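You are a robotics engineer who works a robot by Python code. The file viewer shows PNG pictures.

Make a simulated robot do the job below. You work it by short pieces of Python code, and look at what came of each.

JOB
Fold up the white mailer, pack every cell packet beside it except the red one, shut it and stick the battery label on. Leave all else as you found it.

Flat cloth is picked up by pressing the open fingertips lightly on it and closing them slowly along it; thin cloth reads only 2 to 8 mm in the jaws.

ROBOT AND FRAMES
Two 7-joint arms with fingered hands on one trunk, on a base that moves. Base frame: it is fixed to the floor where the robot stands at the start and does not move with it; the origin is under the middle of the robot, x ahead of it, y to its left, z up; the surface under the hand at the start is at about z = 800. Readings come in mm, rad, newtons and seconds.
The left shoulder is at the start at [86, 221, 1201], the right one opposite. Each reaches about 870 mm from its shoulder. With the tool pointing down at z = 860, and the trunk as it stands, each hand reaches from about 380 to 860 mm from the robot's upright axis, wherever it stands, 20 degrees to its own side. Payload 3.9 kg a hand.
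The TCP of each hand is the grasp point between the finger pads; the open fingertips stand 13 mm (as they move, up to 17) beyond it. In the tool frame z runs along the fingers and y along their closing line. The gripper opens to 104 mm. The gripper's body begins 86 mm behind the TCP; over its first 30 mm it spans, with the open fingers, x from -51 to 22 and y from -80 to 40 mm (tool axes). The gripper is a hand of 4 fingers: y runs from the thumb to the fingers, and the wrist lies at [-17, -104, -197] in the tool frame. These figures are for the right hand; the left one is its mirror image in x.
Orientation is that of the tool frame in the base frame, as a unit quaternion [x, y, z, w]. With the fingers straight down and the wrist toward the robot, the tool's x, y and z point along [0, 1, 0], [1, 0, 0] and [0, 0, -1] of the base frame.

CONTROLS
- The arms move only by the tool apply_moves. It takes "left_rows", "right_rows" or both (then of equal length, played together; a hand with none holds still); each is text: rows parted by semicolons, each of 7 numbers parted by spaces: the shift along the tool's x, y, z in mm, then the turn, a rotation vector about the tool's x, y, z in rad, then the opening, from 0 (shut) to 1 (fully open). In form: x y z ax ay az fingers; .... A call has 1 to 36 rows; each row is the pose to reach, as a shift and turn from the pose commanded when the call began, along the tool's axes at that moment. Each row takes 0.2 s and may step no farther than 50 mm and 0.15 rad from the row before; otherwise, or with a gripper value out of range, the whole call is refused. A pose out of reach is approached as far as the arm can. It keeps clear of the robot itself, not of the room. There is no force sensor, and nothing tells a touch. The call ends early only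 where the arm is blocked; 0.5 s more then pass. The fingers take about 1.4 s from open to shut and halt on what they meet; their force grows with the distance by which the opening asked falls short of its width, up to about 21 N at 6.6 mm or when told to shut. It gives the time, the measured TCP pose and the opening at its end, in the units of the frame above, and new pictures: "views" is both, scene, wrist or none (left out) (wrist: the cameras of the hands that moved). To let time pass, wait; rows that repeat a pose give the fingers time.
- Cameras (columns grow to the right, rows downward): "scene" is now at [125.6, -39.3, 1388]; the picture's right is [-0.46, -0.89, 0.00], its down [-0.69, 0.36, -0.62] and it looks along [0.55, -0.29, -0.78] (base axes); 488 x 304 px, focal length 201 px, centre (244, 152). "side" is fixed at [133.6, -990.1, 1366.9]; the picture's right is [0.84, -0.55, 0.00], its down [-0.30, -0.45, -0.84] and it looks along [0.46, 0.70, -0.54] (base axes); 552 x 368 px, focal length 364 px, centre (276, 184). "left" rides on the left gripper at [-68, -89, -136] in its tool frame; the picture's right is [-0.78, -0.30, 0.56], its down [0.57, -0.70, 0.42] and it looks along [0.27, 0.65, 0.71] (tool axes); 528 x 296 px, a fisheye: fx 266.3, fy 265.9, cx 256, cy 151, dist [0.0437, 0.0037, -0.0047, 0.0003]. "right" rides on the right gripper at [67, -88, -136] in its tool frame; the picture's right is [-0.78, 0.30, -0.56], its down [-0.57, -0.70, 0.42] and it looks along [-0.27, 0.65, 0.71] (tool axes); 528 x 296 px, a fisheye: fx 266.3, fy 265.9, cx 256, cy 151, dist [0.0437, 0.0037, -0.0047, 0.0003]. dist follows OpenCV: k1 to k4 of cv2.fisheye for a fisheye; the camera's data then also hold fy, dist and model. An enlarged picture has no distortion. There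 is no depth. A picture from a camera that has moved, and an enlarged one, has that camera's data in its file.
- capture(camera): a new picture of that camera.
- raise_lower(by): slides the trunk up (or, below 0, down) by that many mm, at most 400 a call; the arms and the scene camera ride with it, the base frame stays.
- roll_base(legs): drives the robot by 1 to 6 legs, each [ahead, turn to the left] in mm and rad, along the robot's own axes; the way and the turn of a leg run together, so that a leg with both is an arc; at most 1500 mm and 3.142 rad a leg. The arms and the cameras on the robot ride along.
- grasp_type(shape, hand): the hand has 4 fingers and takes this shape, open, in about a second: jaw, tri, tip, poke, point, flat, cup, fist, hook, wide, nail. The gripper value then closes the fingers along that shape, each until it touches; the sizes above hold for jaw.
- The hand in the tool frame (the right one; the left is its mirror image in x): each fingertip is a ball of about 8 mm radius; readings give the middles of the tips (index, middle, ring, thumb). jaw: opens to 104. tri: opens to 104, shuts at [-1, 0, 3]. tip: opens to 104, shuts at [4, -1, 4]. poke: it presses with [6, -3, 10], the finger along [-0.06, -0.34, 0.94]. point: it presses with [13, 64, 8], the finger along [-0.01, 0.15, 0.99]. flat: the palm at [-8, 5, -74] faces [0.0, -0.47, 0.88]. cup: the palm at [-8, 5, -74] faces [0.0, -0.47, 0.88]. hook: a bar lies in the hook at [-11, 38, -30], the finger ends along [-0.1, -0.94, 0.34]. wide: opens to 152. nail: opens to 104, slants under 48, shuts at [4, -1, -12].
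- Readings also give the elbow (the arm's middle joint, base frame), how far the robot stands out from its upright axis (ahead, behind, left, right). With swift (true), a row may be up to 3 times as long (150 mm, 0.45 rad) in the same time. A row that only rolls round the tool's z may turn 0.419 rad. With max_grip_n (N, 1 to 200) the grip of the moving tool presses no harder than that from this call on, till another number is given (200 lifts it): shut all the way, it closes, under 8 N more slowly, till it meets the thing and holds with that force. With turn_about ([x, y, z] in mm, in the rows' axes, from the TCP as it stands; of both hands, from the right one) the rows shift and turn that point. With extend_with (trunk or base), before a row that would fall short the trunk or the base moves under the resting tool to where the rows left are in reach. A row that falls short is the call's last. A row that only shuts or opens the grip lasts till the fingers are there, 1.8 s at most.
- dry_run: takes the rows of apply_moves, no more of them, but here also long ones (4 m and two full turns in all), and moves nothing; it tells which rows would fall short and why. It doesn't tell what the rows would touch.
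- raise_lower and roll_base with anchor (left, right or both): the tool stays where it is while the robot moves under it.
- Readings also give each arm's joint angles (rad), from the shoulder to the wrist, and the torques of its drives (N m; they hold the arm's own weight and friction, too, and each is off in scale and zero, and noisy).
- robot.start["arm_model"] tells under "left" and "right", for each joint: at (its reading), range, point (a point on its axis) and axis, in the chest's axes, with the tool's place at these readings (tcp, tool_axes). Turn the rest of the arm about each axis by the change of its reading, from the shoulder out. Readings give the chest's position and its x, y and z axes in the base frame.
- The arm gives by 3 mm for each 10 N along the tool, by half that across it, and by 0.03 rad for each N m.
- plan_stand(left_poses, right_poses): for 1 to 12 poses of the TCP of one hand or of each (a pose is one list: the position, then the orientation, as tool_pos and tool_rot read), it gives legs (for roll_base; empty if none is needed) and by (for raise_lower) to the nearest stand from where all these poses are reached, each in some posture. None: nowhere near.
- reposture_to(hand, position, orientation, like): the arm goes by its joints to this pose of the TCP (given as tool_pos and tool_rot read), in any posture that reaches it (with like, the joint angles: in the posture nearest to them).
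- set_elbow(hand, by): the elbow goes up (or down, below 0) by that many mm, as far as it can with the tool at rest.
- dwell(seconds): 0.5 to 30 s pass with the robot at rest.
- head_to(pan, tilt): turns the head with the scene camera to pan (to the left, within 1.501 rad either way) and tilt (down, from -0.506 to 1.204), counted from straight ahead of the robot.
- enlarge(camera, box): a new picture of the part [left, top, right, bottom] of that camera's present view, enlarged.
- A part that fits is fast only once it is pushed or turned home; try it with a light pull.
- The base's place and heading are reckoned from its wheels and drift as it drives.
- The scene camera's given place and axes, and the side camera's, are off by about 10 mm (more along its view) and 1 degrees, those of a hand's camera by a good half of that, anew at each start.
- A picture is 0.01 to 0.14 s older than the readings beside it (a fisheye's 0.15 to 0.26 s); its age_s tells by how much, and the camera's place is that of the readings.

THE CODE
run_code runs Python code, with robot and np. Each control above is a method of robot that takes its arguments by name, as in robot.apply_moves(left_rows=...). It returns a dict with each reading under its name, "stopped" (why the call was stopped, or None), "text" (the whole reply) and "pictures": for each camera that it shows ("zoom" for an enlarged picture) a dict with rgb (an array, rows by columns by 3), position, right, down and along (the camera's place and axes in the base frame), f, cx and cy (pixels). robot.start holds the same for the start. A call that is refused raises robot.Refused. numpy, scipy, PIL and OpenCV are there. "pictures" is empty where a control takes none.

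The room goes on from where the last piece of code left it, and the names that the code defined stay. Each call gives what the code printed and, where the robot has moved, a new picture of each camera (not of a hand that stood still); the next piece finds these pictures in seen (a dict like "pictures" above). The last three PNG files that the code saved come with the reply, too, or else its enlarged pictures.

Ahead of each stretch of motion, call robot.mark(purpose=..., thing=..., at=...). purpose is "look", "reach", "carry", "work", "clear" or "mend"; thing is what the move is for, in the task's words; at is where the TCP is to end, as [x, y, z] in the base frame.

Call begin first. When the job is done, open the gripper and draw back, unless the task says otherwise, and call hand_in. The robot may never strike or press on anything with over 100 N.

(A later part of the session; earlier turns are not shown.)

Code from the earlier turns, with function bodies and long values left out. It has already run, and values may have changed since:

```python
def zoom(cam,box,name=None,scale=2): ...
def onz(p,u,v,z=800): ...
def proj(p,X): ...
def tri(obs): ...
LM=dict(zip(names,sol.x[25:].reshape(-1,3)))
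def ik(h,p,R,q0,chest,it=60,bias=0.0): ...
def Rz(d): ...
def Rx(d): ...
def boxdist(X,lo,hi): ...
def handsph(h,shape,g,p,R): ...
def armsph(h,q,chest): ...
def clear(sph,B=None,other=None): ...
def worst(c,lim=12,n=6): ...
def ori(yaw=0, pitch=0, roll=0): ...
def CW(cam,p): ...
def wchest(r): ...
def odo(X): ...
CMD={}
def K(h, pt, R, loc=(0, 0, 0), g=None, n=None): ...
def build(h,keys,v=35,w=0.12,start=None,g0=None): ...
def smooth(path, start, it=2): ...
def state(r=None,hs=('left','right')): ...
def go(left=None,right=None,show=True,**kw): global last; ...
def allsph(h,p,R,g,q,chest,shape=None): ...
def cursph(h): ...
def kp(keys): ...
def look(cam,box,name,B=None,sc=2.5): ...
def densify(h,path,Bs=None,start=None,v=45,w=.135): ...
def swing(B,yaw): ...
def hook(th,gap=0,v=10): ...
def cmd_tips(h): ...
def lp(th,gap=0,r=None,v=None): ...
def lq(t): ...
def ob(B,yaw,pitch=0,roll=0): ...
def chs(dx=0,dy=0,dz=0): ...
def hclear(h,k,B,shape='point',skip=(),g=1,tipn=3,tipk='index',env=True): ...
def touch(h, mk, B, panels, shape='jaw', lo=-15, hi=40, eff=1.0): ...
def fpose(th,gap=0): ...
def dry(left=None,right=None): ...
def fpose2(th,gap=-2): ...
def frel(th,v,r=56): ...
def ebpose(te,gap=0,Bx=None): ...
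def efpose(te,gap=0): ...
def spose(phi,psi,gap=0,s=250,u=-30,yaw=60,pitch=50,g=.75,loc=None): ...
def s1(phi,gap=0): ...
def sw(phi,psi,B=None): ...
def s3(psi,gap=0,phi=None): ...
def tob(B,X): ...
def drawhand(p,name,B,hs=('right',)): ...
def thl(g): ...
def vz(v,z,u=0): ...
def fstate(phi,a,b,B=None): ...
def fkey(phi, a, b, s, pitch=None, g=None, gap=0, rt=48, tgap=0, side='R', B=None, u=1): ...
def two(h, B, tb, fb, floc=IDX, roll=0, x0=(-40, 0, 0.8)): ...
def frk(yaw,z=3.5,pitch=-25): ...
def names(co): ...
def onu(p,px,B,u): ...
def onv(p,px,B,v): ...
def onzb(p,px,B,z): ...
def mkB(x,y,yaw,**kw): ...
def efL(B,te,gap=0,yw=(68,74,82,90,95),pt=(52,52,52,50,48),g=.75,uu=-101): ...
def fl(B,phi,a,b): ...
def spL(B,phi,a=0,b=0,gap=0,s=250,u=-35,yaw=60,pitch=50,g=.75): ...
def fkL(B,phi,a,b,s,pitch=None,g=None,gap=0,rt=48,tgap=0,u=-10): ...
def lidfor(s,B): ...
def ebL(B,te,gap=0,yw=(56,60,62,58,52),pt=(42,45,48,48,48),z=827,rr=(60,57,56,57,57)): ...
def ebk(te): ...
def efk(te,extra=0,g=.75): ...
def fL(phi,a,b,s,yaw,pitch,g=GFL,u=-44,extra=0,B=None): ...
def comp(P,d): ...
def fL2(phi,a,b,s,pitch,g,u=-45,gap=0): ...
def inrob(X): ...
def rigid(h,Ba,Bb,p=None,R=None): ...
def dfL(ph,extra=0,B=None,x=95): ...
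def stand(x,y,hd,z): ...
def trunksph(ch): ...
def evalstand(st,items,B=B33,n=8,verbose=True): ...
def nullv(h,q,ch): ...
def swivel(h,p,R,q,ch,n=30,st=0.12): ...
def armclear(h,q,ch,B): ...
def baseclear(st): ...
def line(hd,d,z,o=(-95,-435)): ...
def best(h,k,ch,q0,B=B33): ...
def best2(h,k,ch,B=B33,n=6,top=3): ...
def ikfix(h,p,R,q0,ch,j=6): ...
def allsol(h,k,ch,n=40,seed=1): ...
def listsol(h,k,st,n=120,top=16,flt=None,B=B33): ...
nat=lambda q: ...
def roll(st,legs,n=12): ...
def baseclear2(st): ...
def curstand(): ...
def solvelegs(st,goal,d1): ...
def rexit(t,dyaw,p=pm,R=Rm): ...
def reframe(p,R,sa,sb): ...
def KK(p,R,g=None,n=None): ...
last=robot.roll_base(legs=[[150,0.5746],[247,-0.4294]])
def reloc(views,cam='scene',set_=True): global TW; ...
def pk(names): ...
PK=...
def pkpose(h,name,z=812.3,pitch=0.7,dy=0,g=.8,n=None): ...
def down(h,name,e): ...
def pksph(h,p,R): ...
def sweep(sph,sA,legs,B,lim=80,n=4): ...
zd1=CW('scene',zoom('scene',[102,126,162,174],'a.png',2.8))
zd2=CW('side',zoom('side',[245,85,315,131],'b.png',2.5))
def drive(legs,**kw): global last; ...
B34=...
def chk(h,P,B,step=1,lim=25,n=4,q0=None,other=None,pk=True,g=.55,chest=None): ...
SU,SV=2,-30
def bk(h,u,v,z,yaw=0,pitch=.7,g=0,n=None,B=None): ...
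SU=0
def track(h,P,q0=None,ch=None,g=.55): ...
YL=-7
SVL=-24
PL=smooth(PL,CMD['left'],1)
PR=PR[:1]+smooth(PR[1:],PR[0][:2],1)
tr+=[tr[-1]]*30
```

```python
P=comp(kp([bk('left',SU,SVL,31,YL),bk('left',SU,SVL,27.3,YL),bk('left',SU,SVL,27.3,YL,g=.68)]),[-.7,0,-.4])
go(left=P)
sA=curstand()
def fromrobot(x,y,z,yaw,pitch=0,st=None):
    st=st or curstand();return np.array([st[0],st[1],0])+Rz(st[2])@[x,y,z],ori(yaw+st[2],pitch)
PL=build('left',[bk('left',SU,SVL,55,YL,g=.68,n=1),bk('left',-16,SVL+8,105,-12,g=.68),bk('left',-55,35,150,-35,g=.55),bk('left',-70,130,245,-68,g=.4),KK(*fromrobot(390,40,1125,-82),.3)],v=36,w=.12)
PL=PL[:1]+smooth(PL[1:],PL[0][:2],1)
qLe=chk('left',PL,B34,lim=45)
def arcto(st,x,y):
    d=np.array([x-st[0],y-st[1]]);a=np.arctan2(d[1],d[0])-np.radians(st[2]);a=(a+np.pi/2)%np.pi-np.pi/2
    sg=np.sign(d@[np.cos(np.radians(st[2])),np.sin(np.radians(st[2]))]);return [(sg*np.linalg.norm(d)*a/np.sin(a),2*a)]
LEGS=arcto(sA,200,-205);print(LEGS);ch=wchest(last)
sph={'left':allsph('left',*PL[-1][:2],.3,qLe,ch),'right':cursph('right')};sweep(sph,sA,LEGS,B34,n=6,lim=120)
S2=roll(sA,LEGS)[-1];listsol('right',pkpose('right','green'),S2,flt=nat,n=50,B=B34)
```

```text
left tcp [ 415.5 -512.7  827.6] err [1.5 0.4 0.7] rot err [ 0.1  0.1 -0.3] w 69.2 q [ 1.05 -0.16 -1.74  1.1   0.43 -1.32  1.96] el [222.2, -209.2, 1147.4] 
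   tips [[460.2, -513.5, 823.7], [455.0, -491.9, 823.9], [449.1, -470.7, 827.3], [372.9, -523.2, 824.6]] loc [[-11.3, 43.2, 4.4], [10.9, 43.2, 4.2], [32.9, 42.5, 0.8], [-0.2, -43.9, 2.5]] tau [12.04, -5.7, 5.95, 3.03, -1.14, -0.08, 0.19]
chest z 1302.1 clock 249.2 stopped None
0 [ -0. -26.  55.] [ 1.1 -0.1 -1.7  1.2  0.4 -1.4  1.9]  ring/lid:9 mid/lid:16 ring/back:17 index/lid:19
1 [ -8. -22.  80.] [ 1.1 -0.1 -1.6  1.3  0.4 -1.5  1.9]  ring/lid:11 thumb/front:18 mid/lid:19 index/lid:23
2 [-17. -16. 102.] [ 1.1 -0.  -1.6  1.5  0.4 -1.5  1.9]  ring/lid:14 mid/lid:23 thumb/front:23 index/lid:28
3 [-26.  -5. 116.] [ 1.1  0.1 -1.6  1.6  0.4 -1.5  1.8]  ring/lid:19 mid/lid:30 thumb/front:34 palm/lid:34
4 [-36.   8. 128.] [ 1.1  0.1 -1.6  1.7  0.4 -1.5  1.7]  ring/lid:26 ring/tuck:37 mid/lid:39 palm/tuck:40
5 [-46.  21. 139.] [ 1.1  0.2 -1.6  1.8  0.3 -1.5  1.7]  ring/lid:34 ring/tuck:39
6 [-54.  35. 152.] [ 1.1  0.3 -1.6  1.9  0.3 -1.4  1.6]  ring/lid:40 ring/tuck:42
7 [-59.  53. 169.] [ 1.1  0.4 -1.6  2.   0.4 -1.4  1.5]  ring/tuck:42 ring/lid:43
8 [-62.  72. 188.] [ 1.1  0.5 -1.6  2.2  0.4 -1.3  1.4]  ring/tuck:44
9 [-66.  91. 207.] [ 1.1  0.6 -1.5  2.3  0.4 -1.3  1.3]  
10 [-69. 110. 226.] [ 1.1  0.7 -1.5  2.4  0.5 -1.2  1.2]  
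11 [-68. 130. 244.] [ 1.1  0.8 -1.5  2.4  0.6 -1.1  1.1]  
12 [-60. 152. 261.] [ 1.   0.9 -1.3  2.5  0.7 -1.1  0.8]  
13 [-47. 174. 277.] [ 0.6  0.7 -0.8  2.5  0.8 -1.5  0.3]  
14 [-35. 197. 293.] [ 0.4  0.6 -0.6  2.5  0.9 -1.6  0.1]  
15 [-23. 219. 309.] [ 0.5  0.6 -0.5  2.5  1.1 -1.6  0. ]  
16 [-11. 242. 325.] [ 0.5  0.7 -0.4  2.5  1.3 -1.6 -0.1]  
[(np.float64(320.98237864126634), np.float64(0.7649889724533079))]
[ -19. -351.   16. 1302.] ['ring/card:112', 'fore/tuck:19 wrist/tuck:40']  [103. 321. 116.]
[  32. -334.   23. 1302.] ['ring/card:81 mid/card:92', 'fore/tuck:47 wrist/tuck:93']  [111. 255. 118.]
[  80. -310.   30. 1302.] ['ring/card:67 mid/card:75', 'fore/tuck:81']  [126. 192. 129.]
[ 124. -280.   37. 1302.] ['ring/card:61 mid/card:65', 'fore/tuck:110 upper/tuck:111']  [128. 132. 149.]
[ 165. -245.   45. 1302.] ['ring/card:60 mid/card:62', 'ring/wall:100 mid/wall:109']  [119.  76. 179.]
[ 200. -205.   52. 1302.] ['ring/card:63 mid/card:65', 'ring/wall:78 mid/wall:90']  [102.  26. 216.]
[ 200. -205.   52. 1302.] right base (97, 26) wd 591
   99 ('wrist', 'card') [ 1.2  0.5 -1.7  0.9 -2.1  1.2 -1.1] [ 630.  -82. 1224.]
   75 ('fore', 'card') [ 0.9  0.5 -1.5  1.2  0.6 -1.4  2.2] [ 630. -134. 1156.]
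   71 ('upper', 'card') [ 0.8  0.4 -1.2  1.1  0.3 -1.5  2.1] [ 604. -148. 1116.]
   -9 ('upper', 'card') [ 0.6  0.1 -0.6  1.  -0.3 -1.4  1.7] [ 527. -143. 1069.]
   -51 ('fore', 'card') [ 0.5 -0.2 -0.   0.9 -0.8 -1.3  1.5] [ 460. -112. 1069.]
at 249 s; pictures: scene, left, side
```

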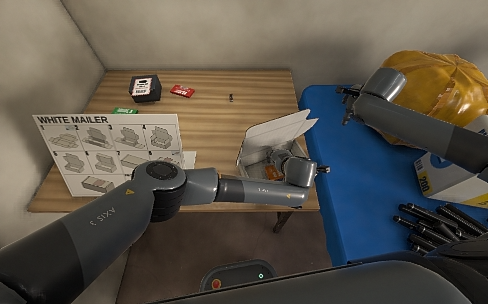

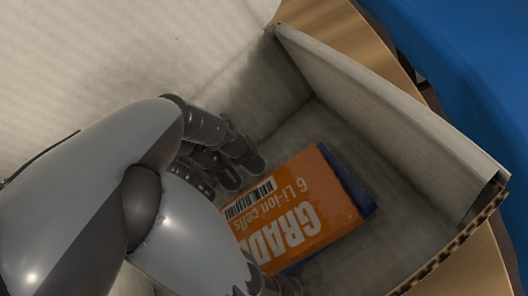

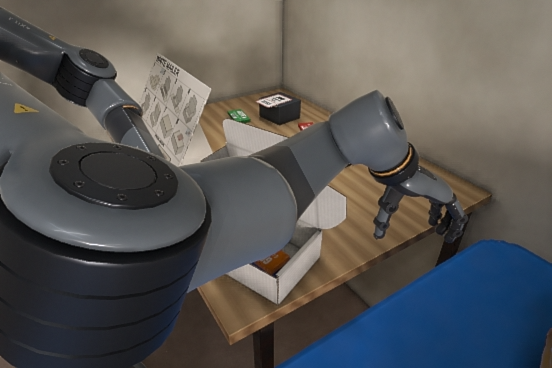

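```python
PL=build('left',[bk('left',SU-2,SVL,55,YL,g=.66,n=1),bk('left',-18,SVL+8,105,-12,g=.66),bk('left',-55,35,150,-35,g=.55),bk('left',-55,105,240,-68,g=.4),KK(*fromrobot(430,0,1130,-82),.3)],v=36,w=.12)
PL=PL[:1]+smooth(PL[1:],PL[0][:2],1)
qLe=chk('left',PL,B34,lim=45,step=2);tl=track('left',PL)
PR=build('right',[KK([600,-680,1050],ori(-30,1),.8),KK([625,-615,1075],ori(-38,1),.8)],v=14,w=.05);PR=smooth(PR,CMD['right'],2)
qRe=chk('right',PR,B34,lim=90,step=3,other=tl[:len(PR)]+[tl[-1]]*20)
LEGS=arcto(sA,190,-212);print(LEGS,len(PL),len(PR))
sph={'left':allsph('left',*PL[-1][:2],.3,qLe,ch),'right':allsph('right',*PR[-1][:2],.8,qRe,ch)};sweep(sph,sA,LEGS,B34,n=8,lim=120);dry(left=PL,right=PR)
```

```text
0 [ -2. -26.  55.] [ 1.1 -0.1 -1.7  1.2  0.4 -1.4  1.9]  ring/lid:11 thumb/front:18 mid/lid:18 ring/back:19
2 [-19. -16. 102.] [ 1.1 -0.  -1.6  1.5  0.4 -1.5  1.9]  ring/lid:16 thumb/front:23 mid/lid:25 index/lid:30
4 [-37.   8. 128.] [ 1.1  0.1 -1.6  1.7  0.4 -1.5  1.7]  ring/lid:27 ring/tuck:37 mid/lid:40 palm/tuck:41
6 [-54.  34. 152.] [ 1.1  0.3 -1.6  1.9  0.3 -1.4  1.6]  ring/lid:39 ring/tuck:41
8 [-56.  62. 186.] [ 1.1  0.5 -1.6  2.1  0.4 -1.3  1.4]  ring/tuck:38 ring/lid:42 palm/tuck:42
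10 [-57.  90. 222.] [ 1.1  0.7 -1.5  2.3  0.5 -1.2  1.2]  ring/tuck:37
12 [-42. 122. 258.] [ 1.2  0.9 -1.4  2.4  0.8 -1.   0.9]  ring/tuck:28
14 [-11. 158. 294.] [ 1.3  1.1 -1.3  2.4  1.2 -0.9  0.5]  ring/tuck:35 mid/tuck:45
16 [ 19. 194. 330.] [ 1.3  1.2 -1.2  2.3  1.7 -0.9 -0. ]  
0 [  64. -280.  190.] [ 0.3  1.4 -0.6  1.8  0.6 -1.1  1.3]  palm/tuck:65 thumb/dustR:74 fore/tuck:84
3 [  89. -264.  220.] [ 0.4  1.3 -0.6  1.8  0.7 -1.2  1.3]  thumb/dustR:56 fore/tuck:75 palm/tuck:82 wrist/tuck:88
6 [ 113. -247.  248.] [ 0.5  1.3 -0.7  1.8  0.7 -1.3  1.4]  thumb/dustR:60 fore/tuck:80
9 [ 137. -222.  262.] [ 0.7  1.2 -0.8  1.8  0.7 -1.4  1.4]  thumb/dustR:73 fore/tuck:85 thumb/tuck:89
12 [ 160. -196.  275.] [ 0.8  1.1 -0.9  1.7  0.7 -1.5  1.5]  
[(np.float64(308.3838809297562), np.float64(0.758096841138808))] 17 13
[ -33. -355.   14. 1302.] ['index/tuck:107 mid/tuck:111', 'fore/tuck:102']  [108. 339. 117.]
[   4. -344.   19. 1302.] ['ring/card:73 mid/card:82', 'fore/tuck:105']  [103. 291. 115.]
[  40. -330.   24. 1302.] ['ring/card:59 mid/card:60', 'fore/tuck:106']  [116. 244. 119.]
[  74. -312.   30. 1302.] ['mid/card:55 ring/card:59', 'upper/tuck:113 fore/tuck:113']  [126. 198. 127.]
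[ 106. -291.   35. 1302.] ['mid/card:54 index/card:56', '']  [130. 154. 141.]
[ 137. -268.   41. 1302.] ['index/card:55 mid/card:55', '']  [127. 112. 159.]
[ 165. -241.   46. 1302.] ['index/card:54 mid/card:55', '']  [118.  73. 182.]
[ 190. -212.   52. 1302.] ['mid/card:54 index/card:55', '']  [104.  37. 209.]
dry: every row is in reach
at 249 s; pictures: scene, side
```

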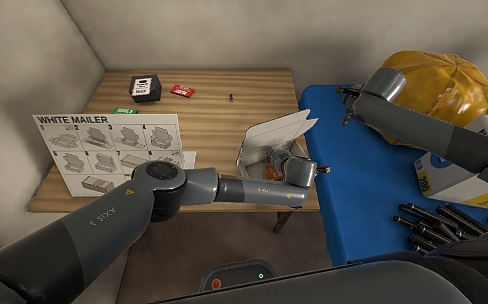

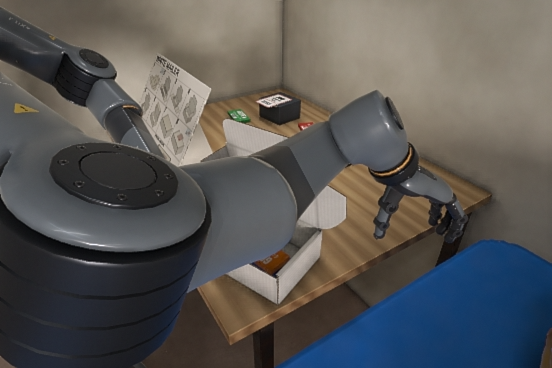

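```python
robot.mark(purpose='clear',thing='orange cell packet',at=odo(PL[-1][0]))
go(left=PL,right=PR)
sph={h:cursph(h) for h in('left','right')};sweep(sph,curstand(),LEGS,B34,n=8,lim=90)
p=look('scene',[222,100,332,215],'c.png',B34,2.6)
```

```text
left tcp [ 357.4 -300.6 1131.1] err [2.7 0.2 1.1] rot err [ 0.1  0.1 -0. ] w 31.6 q [ 1.65  1.22 -1.52  2.31  1.78 -0.68 -0.06] el [177.0, 92.0, 1406.2] 
   tips [[355.5, -325.6, 1125.5], [374.3, -320.5, 1126.7], [394.4, -313.8, 1131.0], [350.3, -276.8, 1129.0]] loc [[-8.8, 23.5, 5.6], [10.7, 23.8, 4.3], [31.8, 23.0, 0.0], [-0.2, -24.9, 2.2]] tau [13.46, 1.41, 7.93, -1.12, -0.75, 0.69, 0.26]
right tcp [ 627.3 -614.5 1074.1] err [ 2.3  0.5 -0.9] rot err [0.1 0.1 0.1] w 83.0 q [ 0.75  1.02 -0.72  1.69  0.58 -1.57  1.45] el [242.3, -755.8, 1217.2] 
   tips [[672.8, -636.5, 1070.6], [658.5, -653.8, 1071.3], [645.1, -671.1, 1075.6], [587.4, -582.6, 1070.0]] loc [[10.6, 49.3, 4.2], [-11.8, 48.7, 3.5], [-33.7, 48.8, -0.7], [0.7, -51.2, 3.3]] tau [13.89, 8.63, 8.46, 3.44, -1.39, 0.18, 0.07]
chest z 1305.4 clock 253.2 stopped None
[ -34. -355.   14. 1305.] ['', '']  [109. 340. 117.]
[   3. -344.   19. 1305.] ['ring/card:72 mid/card:81', 'fore/tuck:82']  [104. 292. 115.]
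[  39. -330.   24. 1305.] ['ring/card:60 mid/card:60', 'fore/tuck:80']  [117. 245. 119.]
[  73. -312.   30. 1305.] ['mid/card:56 index/card:59', 'upper/tuck:83 fore/tuck:83']  [127. 199. 127.]
[ 106. -291.   35. 1305.] ['mid/card:55 index/card:56', '']  [131. 155. 141.]
[ 136. -267.   41. 1305.] ['index/card:55 mid/card:56', '']  [128. 113. 159.]
[ 164. -241.   46. 1305.] ['index/card:55 mid/card:56', '']  [119.  74. 182.]
[ 189. -212.   52. 1305.] ['mid/card:55 index/card:56', '']  [105.  37. 209.]
at 253 s; pictures: scene, right, left, side, c.png
```

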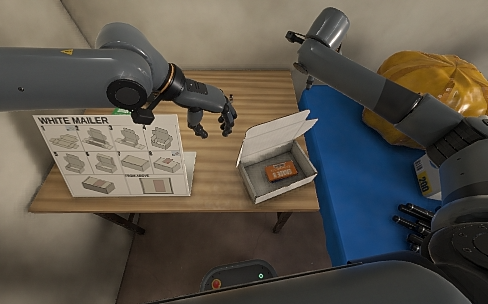

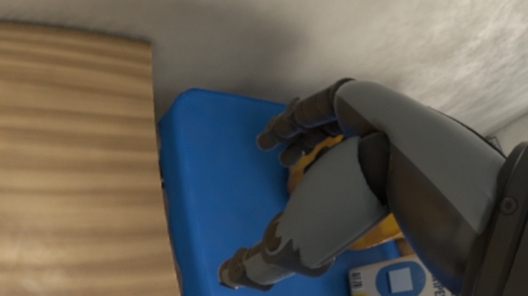

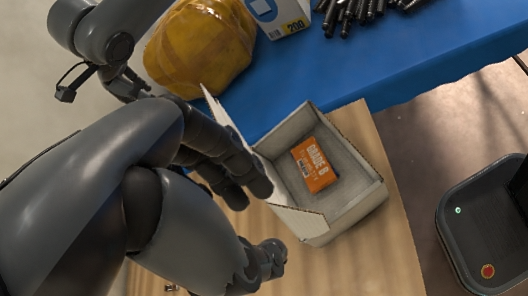

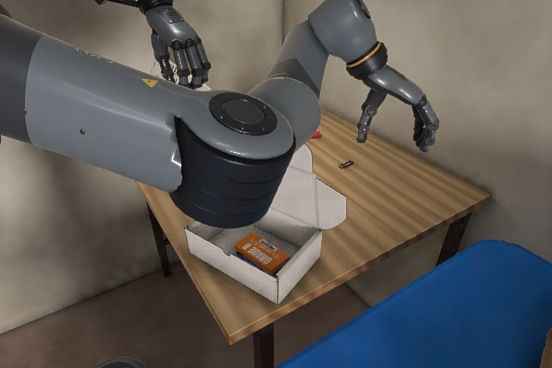

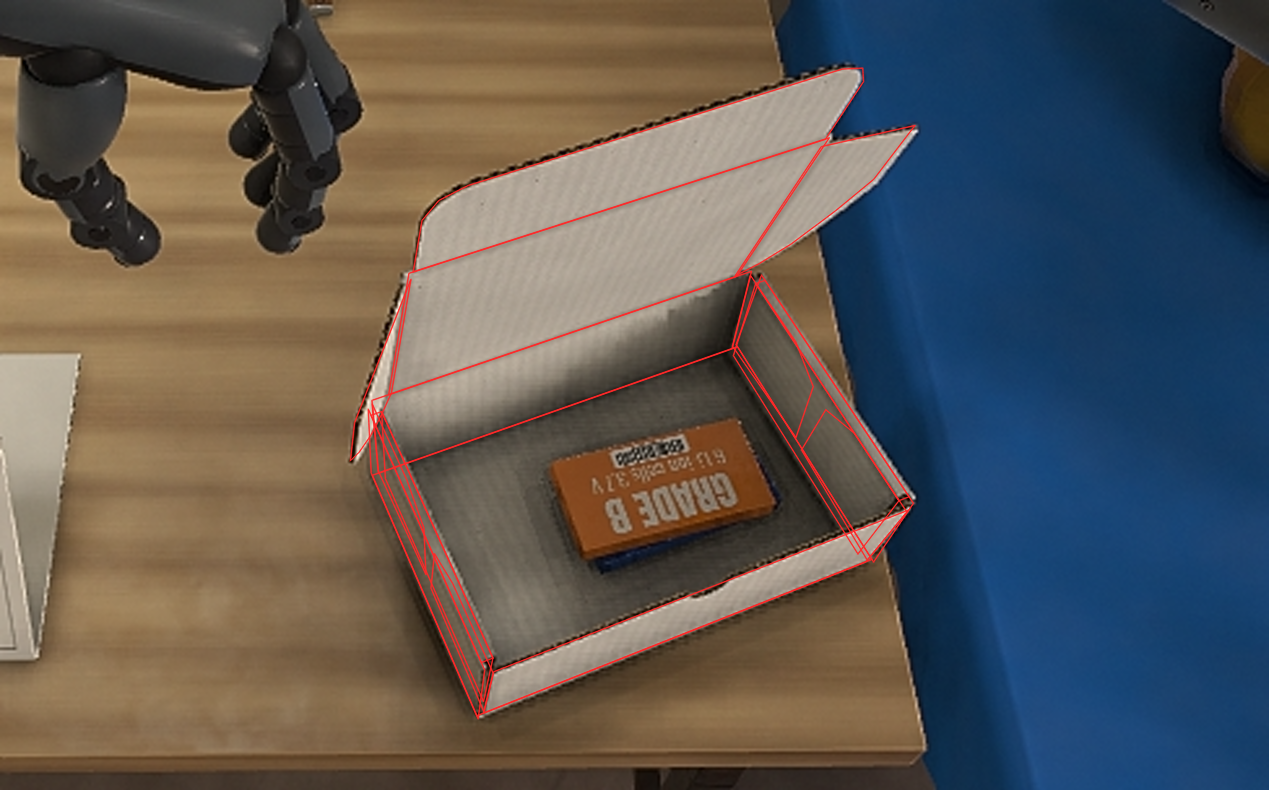

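```python
robot.mark(purpose='reach',thing='green cell packet',at=odo([897,-32,1075]))
drive(LEGS);state()
```

```text
stopped None stand [ 191.5 -213.4   50.6 1305.1]
left tcp [ 469.4  121.2 1130. ] err [0. 0. 0.] rot err [0. 0. 0.] w 33.3 q [ 1.65  1.22 -1.52  2.31  1.78 -0.69 -0.06] el [82.0, 276.5, 1405.0] 
   tips [[486.0, 100.5, 1126.5], [495.0, 118.0, 1125.5], [505.5, 136.4, 1129.8], [448.7, 133.2, 1127.4]] loc [[-9.0, 24.9, 3.5], [10.6, 23.6, 4.4], [31.8, 23.0, 0.0], [-0.4, -23.9, 2.6]] tau [12.89, 1.68, 8.32, -1.05, -0.57, 0.77, 0.18]
right tcp [ 877.9   71.6 1072.5] err [0. 0. 0.] rot err [0. 0. 0.] w 83.0 q [ 0.75  1.01 -0.72  1.69  0.58 -1.57  1.45] el [701.3, -306.0, 1211.4] 
   tips [[926.2, 86.1, 1069.0], [927.4, 63.8, 1069.8], [929.2, 41.9, 1074.1], [826.8, 68.2, 1068.4]] loc [[10.6, 49.3, 4.2], [-11.8, 48.7, 3.5], [-33.7, 48.8, -0.7], [0.7, -51.2, 3.3]] tau [14.07, 7.97, 8.39, 3.18, -1.39, 0.08, 0.05]
chest z 1305.1 clock 256.1 stopped None
at 256 s; pictures: scene, right, left, side
```

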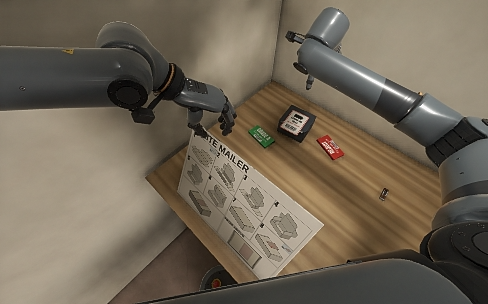

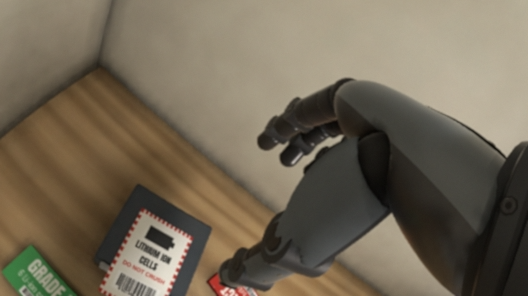

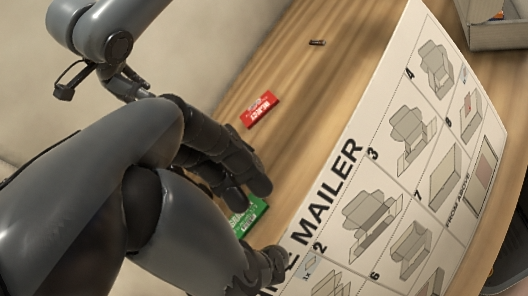

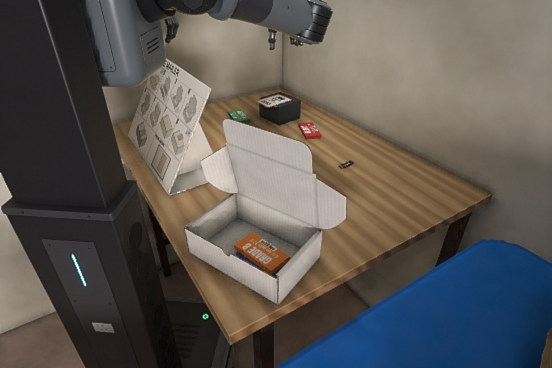

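```python
zg=zoom('scene',[242,98,352,166],'a.png',3.2)
print({k:(proj(CW('scene',zg),LM[k])[0]*3.2).round().tolist() for k in ['grFL','grFR','grNL','grNR','labFL','labFR','labNL','labNR','redFL','redFR','redNL','redNR']})
zr=zoom('right',[0,170,230,296],'b.png',2.6)
print({k:(proj(CW('right',zr),LM[k])[0]*2.6).round().tolist() for k in ['grFL','grFR','grNL','grNR','labFL','labFR','labNL','labNR']})
```

```text
{'grFL': [176.0, 379.0], 'grFR': [413.0, 594.0], 'grNL': [40.0, 466.0], 'grNR': [276.0, 693.0], 'labFL': [670.0, 159.0], 'labFR': [902.0, 268.0], 'labNL': [482.0, 404.0], 'labNR': [722.0, 523.0], 'redFL': [1158.0, 505.0], 'redFR': [1401.0, 782.0], 'redNL': [1015.0, 572.0], 'redNR': [1252.0, 856.0]}
{'grFL': [310.0, 682.0], 'grFR': [630.0, 953.0], 'grNL': [-23.0, 900.0], 'grNR': [369.0, 1212.0], 'labFL': [979.0, 439.0], 'labFR': [1187.0, 551.0], 'labNL': [699.0, 852.0], 'labNR': [991.0, 953.0]}
at 256 s; pictures: a.png, b.png
```

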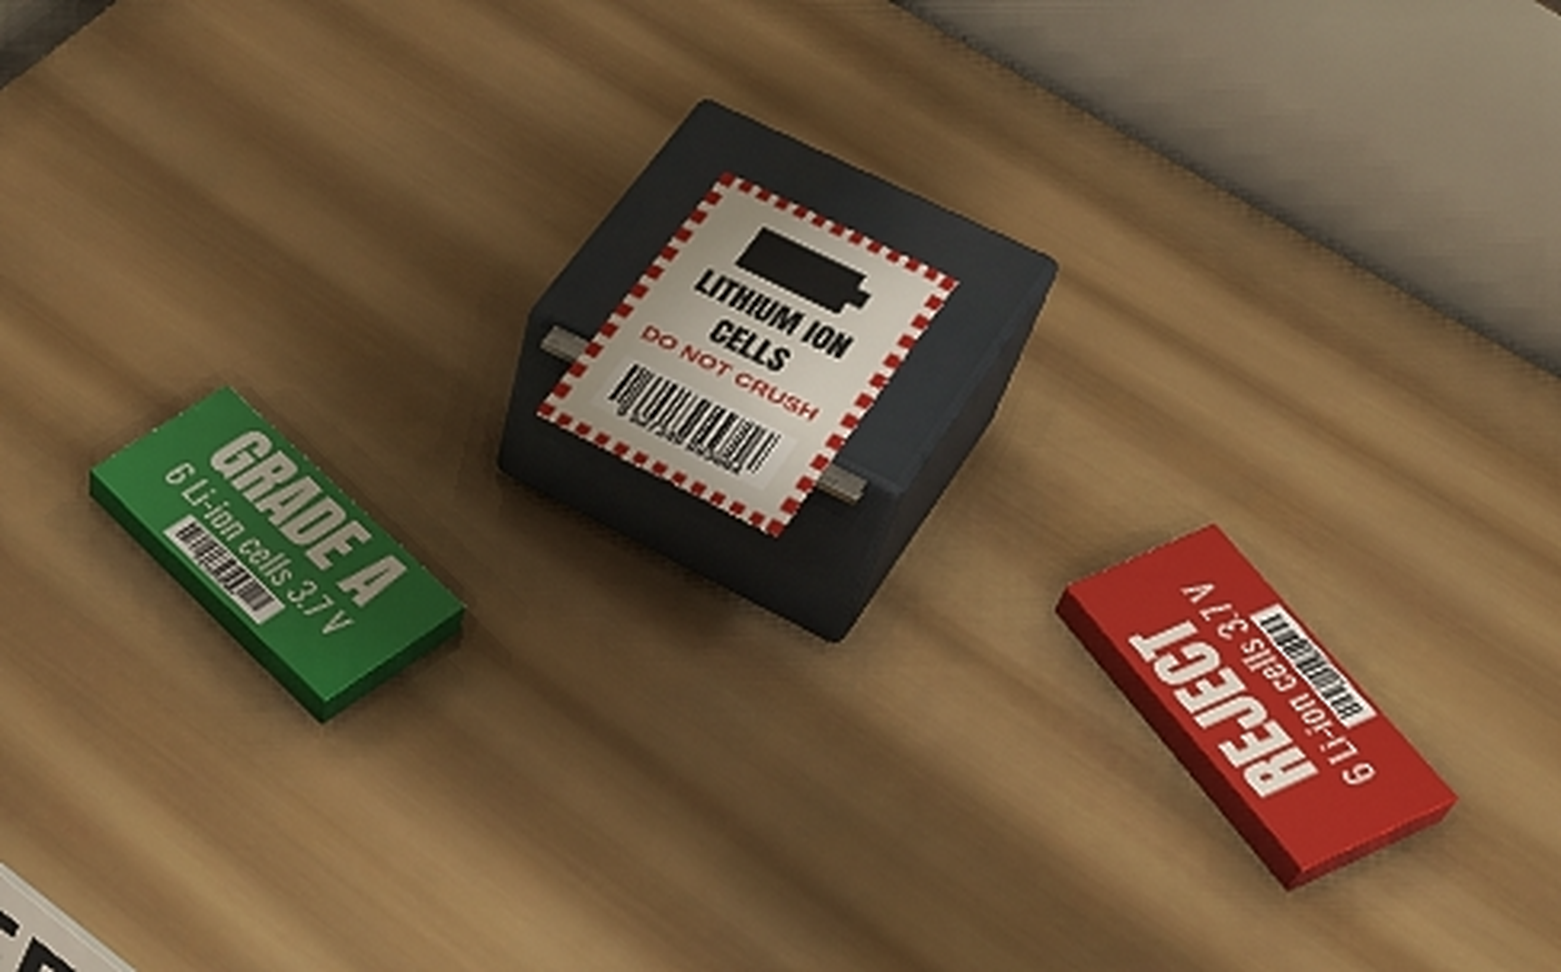

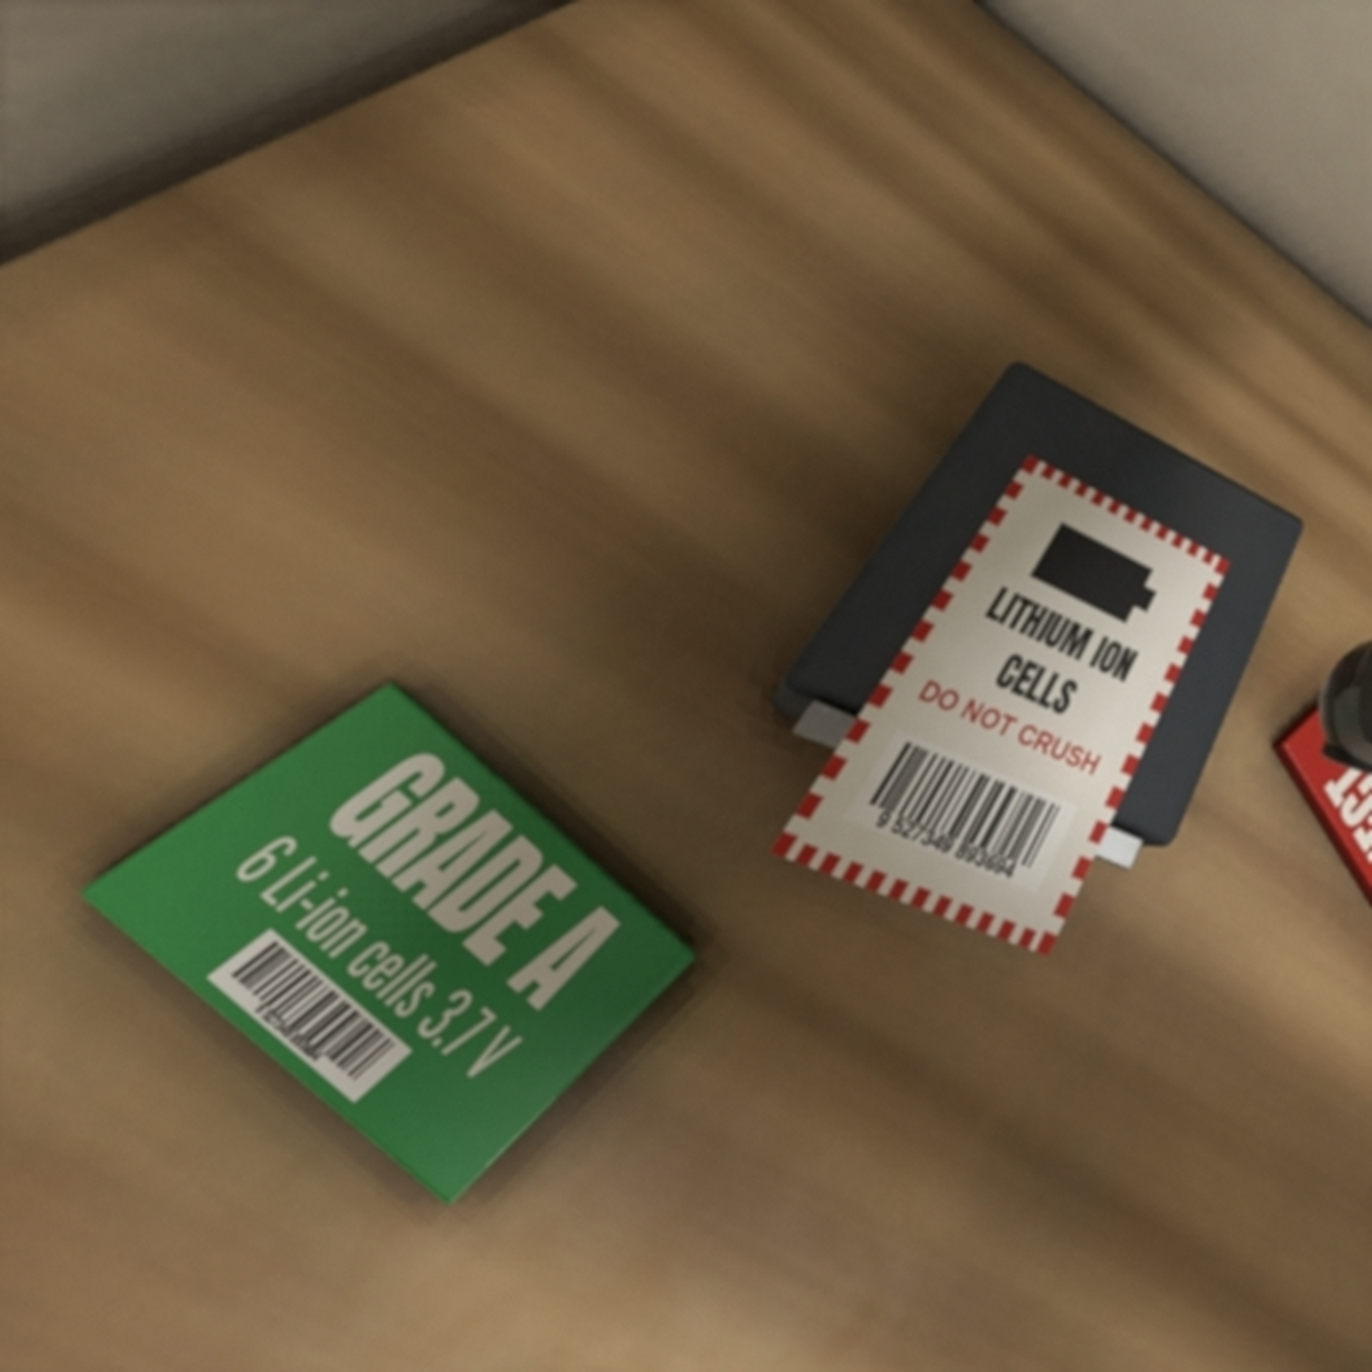

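```python
og={'grFL':(225,386),'grFR':(466,606),'grNL':(89,470),'grNR':(327,701),'labFL':(722,172),'labFR':(960,282),'labNL':(536,415),'labNR':(776,538),'redFL':(1214,524),'redFR':(1457,798),'redNL':(1066,586),'redNR':(1306,869)}
reloc([(zg,3.2,og)])
zgW,zrW=CW('scene',zg),CW('right',zr)
orr={'grFL':(390,682),'grFR':(696,957),'grNL':(83,891),'grNR':(451,1203),'labFL':(1029,454),'labFR':(1230,562),'labNL':(772,849),'labNR':(1047,955)}
for k,uv in orr.items():
    X,r_=tri([(zgW,og[k][0]/3.2,og[k][1]/3.2),(zrW,uv[0]/2.6,uv[1]/2.6)]);print(k,X.round(1),r_,(X-LM[k]).round(1),(onz(zrW,uv[0]/2.6,uv[1]/2.6,LM[k][2])-LM[k]).round(1))
DS={'tFL':[(705,98),(1018,361),(414,170),(697,140)],'tFR':[(1058,263),(1304,521),(963,106),(1104,300)],'tNR':[(897,488),(1174,845),(910,512),(678,440)],'tNL':[(533,312),(783,685),(320,575),(277,268)],
    'barL':[(541,343),(793,735),(349,612),(268,286)],'barR':[(858,495),(1131,868),(864,555),(611,436)]}
for k,v in DS.items():
    X,r_=tri([(zgW,v[0][0]/3.2,v[0][1]/3.2),(zrW,v[1][0]/2.6,v[1][1]/2.6),(zd1,v[2][0]/2.8,v[2][1]/2.8),(zd2,v[3][0]/2.5,v[3][1]/2.5)]);print(k,X.round(1),r_);LM['disp'+k]=X
L4={'labFL':[(484,247),(660,189)],'labFR':[(851,206),(926,297)],'labNL':[(387,710),(204,331)],'labNR':[(784,660),(467,449)]}
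for k,v in L4.items():
    X,r_=tri([(zgW,og[k][0]/3.2,og[k][1]/3.2),(zrW,orr[k][0]/2.6,orr[k][1]/2.6),(zd1,v[0][0]/2.8,v[0][1]/2.8),(zd2,v[1][0]/2.5,v[1][1]/2.5)]);print(k,X.round(1),r_);LM[k+'2']=X
```

```text
shift [-4.1   8.44  0.52] res mm [[0.4, 0.3], [-0.6, -0.5], [0.2, 0.9], [-0.3, 0.5], [0.7, -0.8], [-0.8, -0.4], [0.1, -0.1], [0.4, -0.8], [-0.7, -1.4], [-0.3, 0.8], [0.6, 0.1], [0.2, 1.4]]
[ 187.4 -204.9   51.1 1305.1]
grFL [766.4 230.3 812.4] [0.2, 0.2] [-0.6  0.3  0.9] [-0.7  0.8  0. ]
grFR [748.1 121.9 813.8] [0.3, 0.3] [-1.8 -1.4  2.3] [-2.1 -1.2  0. ]
grNL [712.  239.  813.4] [0.0, 0.0] [-0.5 -0.1  1.9] [-0.8  0.4  0. ]
grNR [693.8 131.3 813.8] [0.3, 0.3] [-0.8 -0.3  2.3] [-1.4 -0.1  0. ]
labFL [887.7 141.5 875.1] [0.1, 0.1] [-2.6 -0.5  1.2] [-2.2 -0.4  0. ]
labFR [897.3  64.8 874.9] [0.6, 0.6] [-0.9 -0.5  0.3] [-1.3 -0.1  0. ]
labNL [774.8 127.1 873.8] [0.2, 0.2] [-0.2  0.2 -0.1] [-0.4  0.4  0. ]
labNR [783.4  51.7 874.1] [0.2, 0.2] [-1.  -0.  -0.2] [-1.2  0.2  0. ]
tFL [911.6 164.1 873.4] [0.3, 0.6, 0.4, 0.7]
tFR [926.4  48.1 872.9] [0.6, 0.9, 0.3, 1.0]
tNR [820.1  34.9 873.6] [1.7, 0.8, 0.8, 1.1]
tNL [805.6 150.9 873.3] [0.3, 2.1, 1.5, 0.9]
barL [797.1 141.2 874.2] [0.5, 1.3, 0.6, 1.3]
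barR [810.3  42.3 873.6] [1.5, 1.1, 1.2, 1.1]
labFL [888.2 141.5 874.8] [0.1, 0.5, 0.5, 0.2]
labFR [897.6  64.8 874.9] [0.6, 0.8, 0.3, 0.3]
labNL [775.1 127.  873.8] [0.2, 0.5, 0.1, 0.7]
labNR [784.5  51.3 873.5] [0.5, 1.2, 0.1, 1.6]
at 256 s; pictures: none, as the robot has not moved
```

```python
labc=np.mean([LM[k+'2'] for k in L4],0);labyaw=np.degrees(np.arctan2(*(LM['labFL2']+LM['labFR2']-LM['labNL2']-LM['labNR2'])[[1,0]]));print(labc,labyaw)
Rl=Rz(labyaw)
for k in ['disptFL','disptFR','disptNR','disptNL','dispbarL','dispbarR','labFL2','labFR2','labNL2','labNR2']: print(k,((LM[k]-labc)@Rl).round(1))
def dispclear(s_):
    o={}
    for k,(X,r) in s_.items():
        Y=(X-labc)@Rl
        o[k,'dispenser']=(boxdist(Y,[-25,-60,-75],[85,60,0])-r).min();o[k,'bar']=(boxdist(Y,[-34,-51,-4],[-24,51,0])-r).min();o[k,'label']=(boxdist(Y,[-57.5,-38.5,-1],[57.5,38.5,0])-r).min()
    return o
PK['green']=(PK['green'][0]+[-1.2,0],PK['green'][1])
def gpose(z,off,g=.72,n=None,dy=0):
    c,yw=PK['green'];return K('right',[*c,z],ori(yw+dy,.7),(-off,0,0),g=g,n=n)
for off in (2,10,18,25):
    for z in (812.3,850,885):
        k=gpose(z,off);print(off,z,worst(dispclear(handsph('right','jaw',.72,k['p'],k['R'])),40,3))
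```

```text
[836.34  96.17 874.25] 7.05559755912161
disptFL [83.  58.1 -0.9]
disptFR [ 83.5 -58.8  -1.4]
disptNR [-23.7 -58.8  -0.6]
disptNL [-23.7  58.1  -1. ]
dispbarL [-33.4  49.5  -0. ]
dispbarR [-32.5 -50.3  -0.7]
labFL2 [57.1 38.6  0.5]
labFR2 [ 56.9 -38.6   0.6]
labNL2 [-57.   38.1  -0.5]
labNR2 [-57.  -38.1  -0.7]
2 812.3 ring/label:7 ring/bar:15 ring/dispenser:18
2 850 ring/label:4 ring/bar:11 mid/bar:19
2 885 ring/label:11 ring/bar:21 mid/bar:25
10 812.3 ring/label:13 ring/bar:15 ring/dispenser:16
10 850 ring/bar:11 ring/label:12 ring/dispenser:18
10 885 ring/label:18 ring/bar:21 ring/dispenser:27
18 812.3 ring/dispenser:15 ring/bar:17 ring/label:21
18 850 ring/bar:13 ring/dispenser:16 ring/label:19
18 885 ring/bar:23 ring/label:25 ring/dispenser:27
25 812.3 ring/dispenser:16 ring/bar:20 ring/label:27
25 850 ring/dispenser:17 ring/bar:17 ring/label:26
25 885 ring/bar:26 ring/dispenser:27 ring/label:31
at 256 s; pictures: none, as the robot has not moved
```

```python
PR=build('right',[KK([790,160,1010],ori(-3,.7),.75),gpose(930,18,.7),gpose(838,18,.68)],v=32,w=.1);PR=smooth(PR,CMD['right'],2)
oL=cursph('left');chk('right',PR+kp([gpose(812.3,18,.66)]),B34,lim=80,other=oL)
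print([worst(dispclear(s_),30,1) for s_ in track('right',PR)])
if dry(right=PR+kp([gpose(812.3,18,.66)])):
    robot.mark(purpose='reach',thing='green cell packet',at=odo(gpose(812.3,18)['p']))
    go(right=PR[:6]);print(worst(clear(cursph('right'),B34,oL),90,5))
```

```text
0 [628. 396. 257.] [ 0.8  1.  -0.8  1.7  0.6 -1.6  1.5]  
1 [615. 420. 241.] [ 0.8  0.9 -0.9  1.6  0.5 -1.6  1.6]  
2 [603. 444. 225.] [ 0.9  0.8 -0.9  1.6  0.5 -1.7  1.7]  fore/o_ring:75
3 [591. 465. 208.] [ 0.9  0.8 -1.   1.6  0.5 -1.7  1.8]  fore/o_ring:55 fore/o_mid:70 wrist/o_ring:72 fore/o_palm:79
4 [581. 482. 190.] [ 0.9  0.7 -1.   1.5  0.5 -1.7  1.8]  fore/o_ring:42 wrist/o_ring:57 fore/o_mid:58 fore/o_palm:72
5 [571. 497. 170.] [ 0.9  0.7 -1.1  1.5  0.5 -1.7  1.9]  fore/o_ring:36 wrist/o_ring:48 fore/o_mid:52 wrist/o_mid:66
6 [561. 511. 149.] [ 0.9  0.6 -1.1  1.4  0.5 -1.7  1.9]  fore/o_ring:33 wrist/o_ring:45 fore/o_mid:47 fore/o_index:59
7 [554. 520. 126.] [ 0.9  0.5 -1.1  1.3  0.5 -1.6  2. ]  fore/o_ring:38 mid/disp:42 ring/disp:46 fore/o_mid:47
8 [551. 525.  99.] [ 0.9  0.5 -1.2  1.2  0.4 -1.6  2. ]  mid/disp:23 ring/disp:25 index/disp:36 fore/card:42
9 [551. 526.  69.] [ 0.9  0.4 -1.2  1.1  0.4 -1.5  2. ]  ring/disp:11 mid/disp:14 index/disp:30 fore/card:49
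10 [551. 526.  38.] [ 0.9  0.4 -1.2  1.   0.4 -1.5  2. ]  ring/disp:6 mid/disp:12 index/table:26 mid/table:26
11 [551. 526.  12.] [ 0.8  0.3 -1.2  0.9  0.4 -1.4  2. ]  index/table:1 mid/table:1 thumb/table:1 ring/table:5
['', '', '', '', '', '', '', '', '', 'ring/bar:17', 'ring/bar:13']
dry: every row is in reach
right tcp [760.7 179.1 970.2] err [-0.6 -0.3  0.2] rot err [ 0.4 -0.1 -0.2] w 76.3 q [ 0.83  0.6  -0.95  1.44  0.38 -1.71  1.83] el [658.3, -204.5, 1161.1] 
   tips [[806.5, 185.0, 966.8], [803.8, 163.3, 966.5], [801.7, 142.1, 970.5], [714.2, 184.0, 967.0]] loc [[10.9, 44.8, 4.1], [-11.0, 44.5, 4.2], [-32.2, 44.8, 0.1], [-0.4, -46.8, 2.6]] tau [15.23, 4.63, 6.99, 4.96, -1.41, -0.16, 0.07]
chest z 1304.6 clock 257.7 stopped None
fore/o_ring:35 wrist/o_ring:47 fore/o_mid:52 fore/o_index:64 wrist/o_mid:65
at 258 s; pictures: scene, right, side
```

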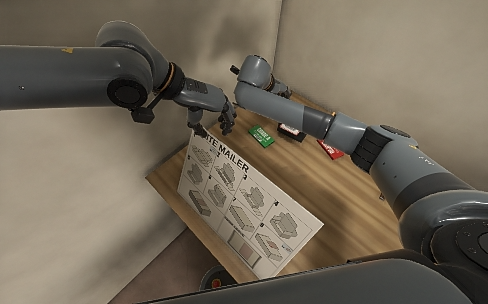

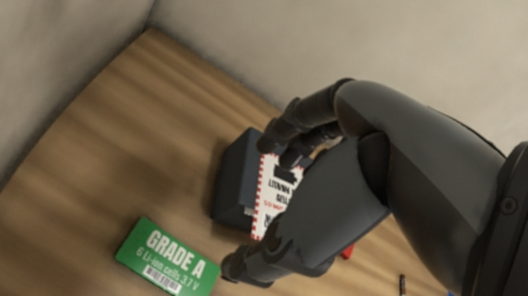

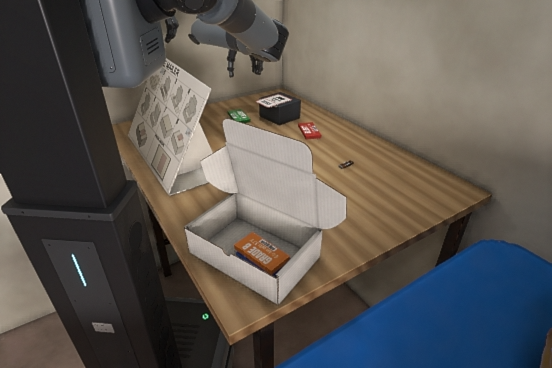

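```python
rest=PR[6:]+kp([gpose(812.3,18,.66)])
q=np.array(last['right_joint angles']);ch=wchest(last)
for p_,R_,g_ in rest:
    q,e=ik('right',p_,R_,q,ch,it=25,bias=0);print(p_.round(),q.round(2),worst(clear(armsph('right',q,ch),B34,oL),80,3))
q2,e=ikfix('right',p_,R_,np.r_[q[:2],-0.9,q[3:]],ch,j=2);print(q2.round(2),e,worst(clear(armsph('right',q2,ch),B34,oL),80,3))
go(right=PR[6:9]);print(worst(clear(cursph('right'),B34,oL),90,5))
```

```text
[748. 188. 949.] [ 0.84  0.54 -0.98  1.37  0.36 -1.7   1.87] fore/o_ring:35 wrist/o_ring:45 fore/o_mid:46
[738. 195. 926.] [ 0.84  0.48 -1.01  1.29  0.35 -1.67  1.91] fore/o_ring:38 fore/card:46 fore/o_mid:48
[734. 198. 899.] [ 0.83  0.44 -1.05  1.21  0.34 -1.62  1.94] fore/card:41 fore/o_ring:50 fore/o_mid:57
[733. 199. 869.] [ 0.82  0.4  -1.08  1.12  0.33 -1.55  1.96] fore/card:49 wrist/card:60 fore/o_ring:69
[733. 199. 838.] [ 0.82  0.35 -1.12  1.01  0.32 -1.46  1.98] fore/card:60 upper/card:66 wrist/card:71
[733. 199. 812.] [ 0.82  0.3  -1.15  0.9   0.32 -1.39  2.  ] fore/card:50 upper/card:55
[ 0.74  0.2  -0.9   0.83  0.08 -1.39  1.88] 8.30752676621906e-12 upper/card:23 fore/card:23
right tcp [733.  196.7 900.2] err [-0.6 -1.5  1.5] rot err [ 0.2 -0.  -0. ] w 73.0 q [ 0.83  0.45 -1.05  1.23  0.34 -1.62  1.95] el [628.3, -174.3, 1141.2] 
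   tips [[778.2, 200.3, 897.0], [774.6, 179.6, 897.3], [771.9, 157.2, 901.0], [689.1, 204.3, 896.9]] loc [[10.9, 44.0, 3.8], [-10.1, 43.8, 3.4], [-32.7, 44.8, -0.3], [0.4, -44.6, 2.7]] tau [14.49, 3.93, 6.2, 4.74, -1.46, -0.1, 0.09]
chest z 1305.9 clock 258.7 stopped None
mid/disp:24 ring/disp:26 index/disp:36 fore/card:40 fore/o_ring:49
at 259 s; pictures: scene, right, side
```

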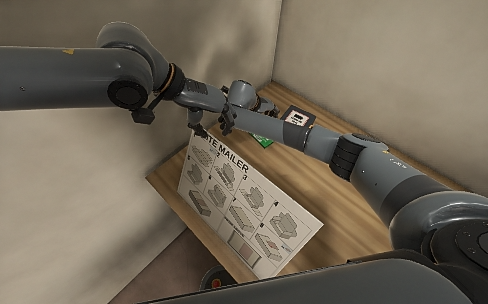

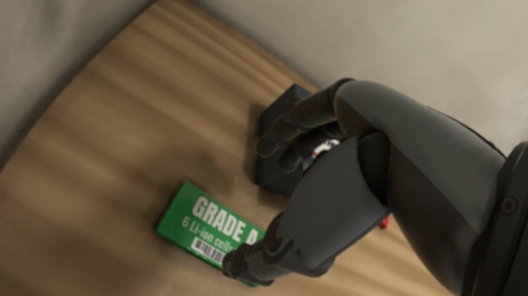

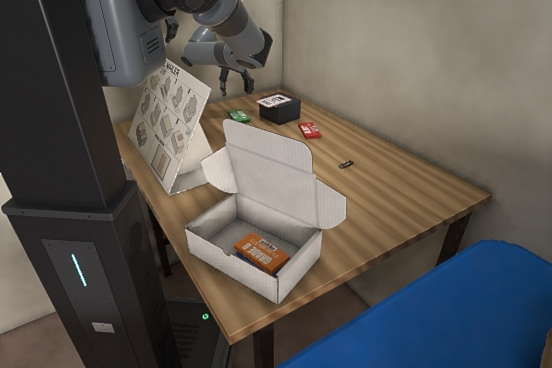

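```python
print({k:proj(CW('right',seen['right']),LM[k])[0].round().tolist() for k in ['grFL','grNL']})
e=np.array([-.6,-1.5,1.8])
P=comp(kp([gpose(870,18,.68),gpose(842,18,.68),gpose(822,18,.68),gpose(814,18,.68),gpose(812.3,18,.68)]),-e);P+=[(P[-1][0],P[-1][1],0.)]
go(right=P,max_grip_n=10);print(worst(clear(cursph('right'),B34,oL),70,8))
```

```text
{'grFL': [186.0, 180.0], 'grNL': [157.0, 230.0]}
right tcp [732.2 200.  811.5] err [-1.2 -0.3  1. ] rot err [0.2 0.1 0.1] w 50.0 q [ 0.82  0.29 -1.13  0.88  0.3  -1.38  1.99] el [592.5, -149.4, 1124.2] 
   tips [[764.0, 205.5, 807.7], [760.0, 183.7, 808.4], [757.3, 163.6, 810.3], [694.6, 206.2, 808.2]] loc [[10.6, 30.5, 4.1], [-11.6, 30.1, 3.4], [-31.9, 30.6, 1.4], [0.1, -38.1, 2.9]] tau [14.74, 2.7, 4.36, 3.43, -1.21, -0.3, 0.06]
chest z 1305.5 clock 261.6 stopped None
mid/table:-1 index/table:-1 thumb/table:0 ring/table:3 ring/disp:26 mid/disp:31 palm/disp:35 index/disp:42
at 262 s; pictures: scene, right, side
```

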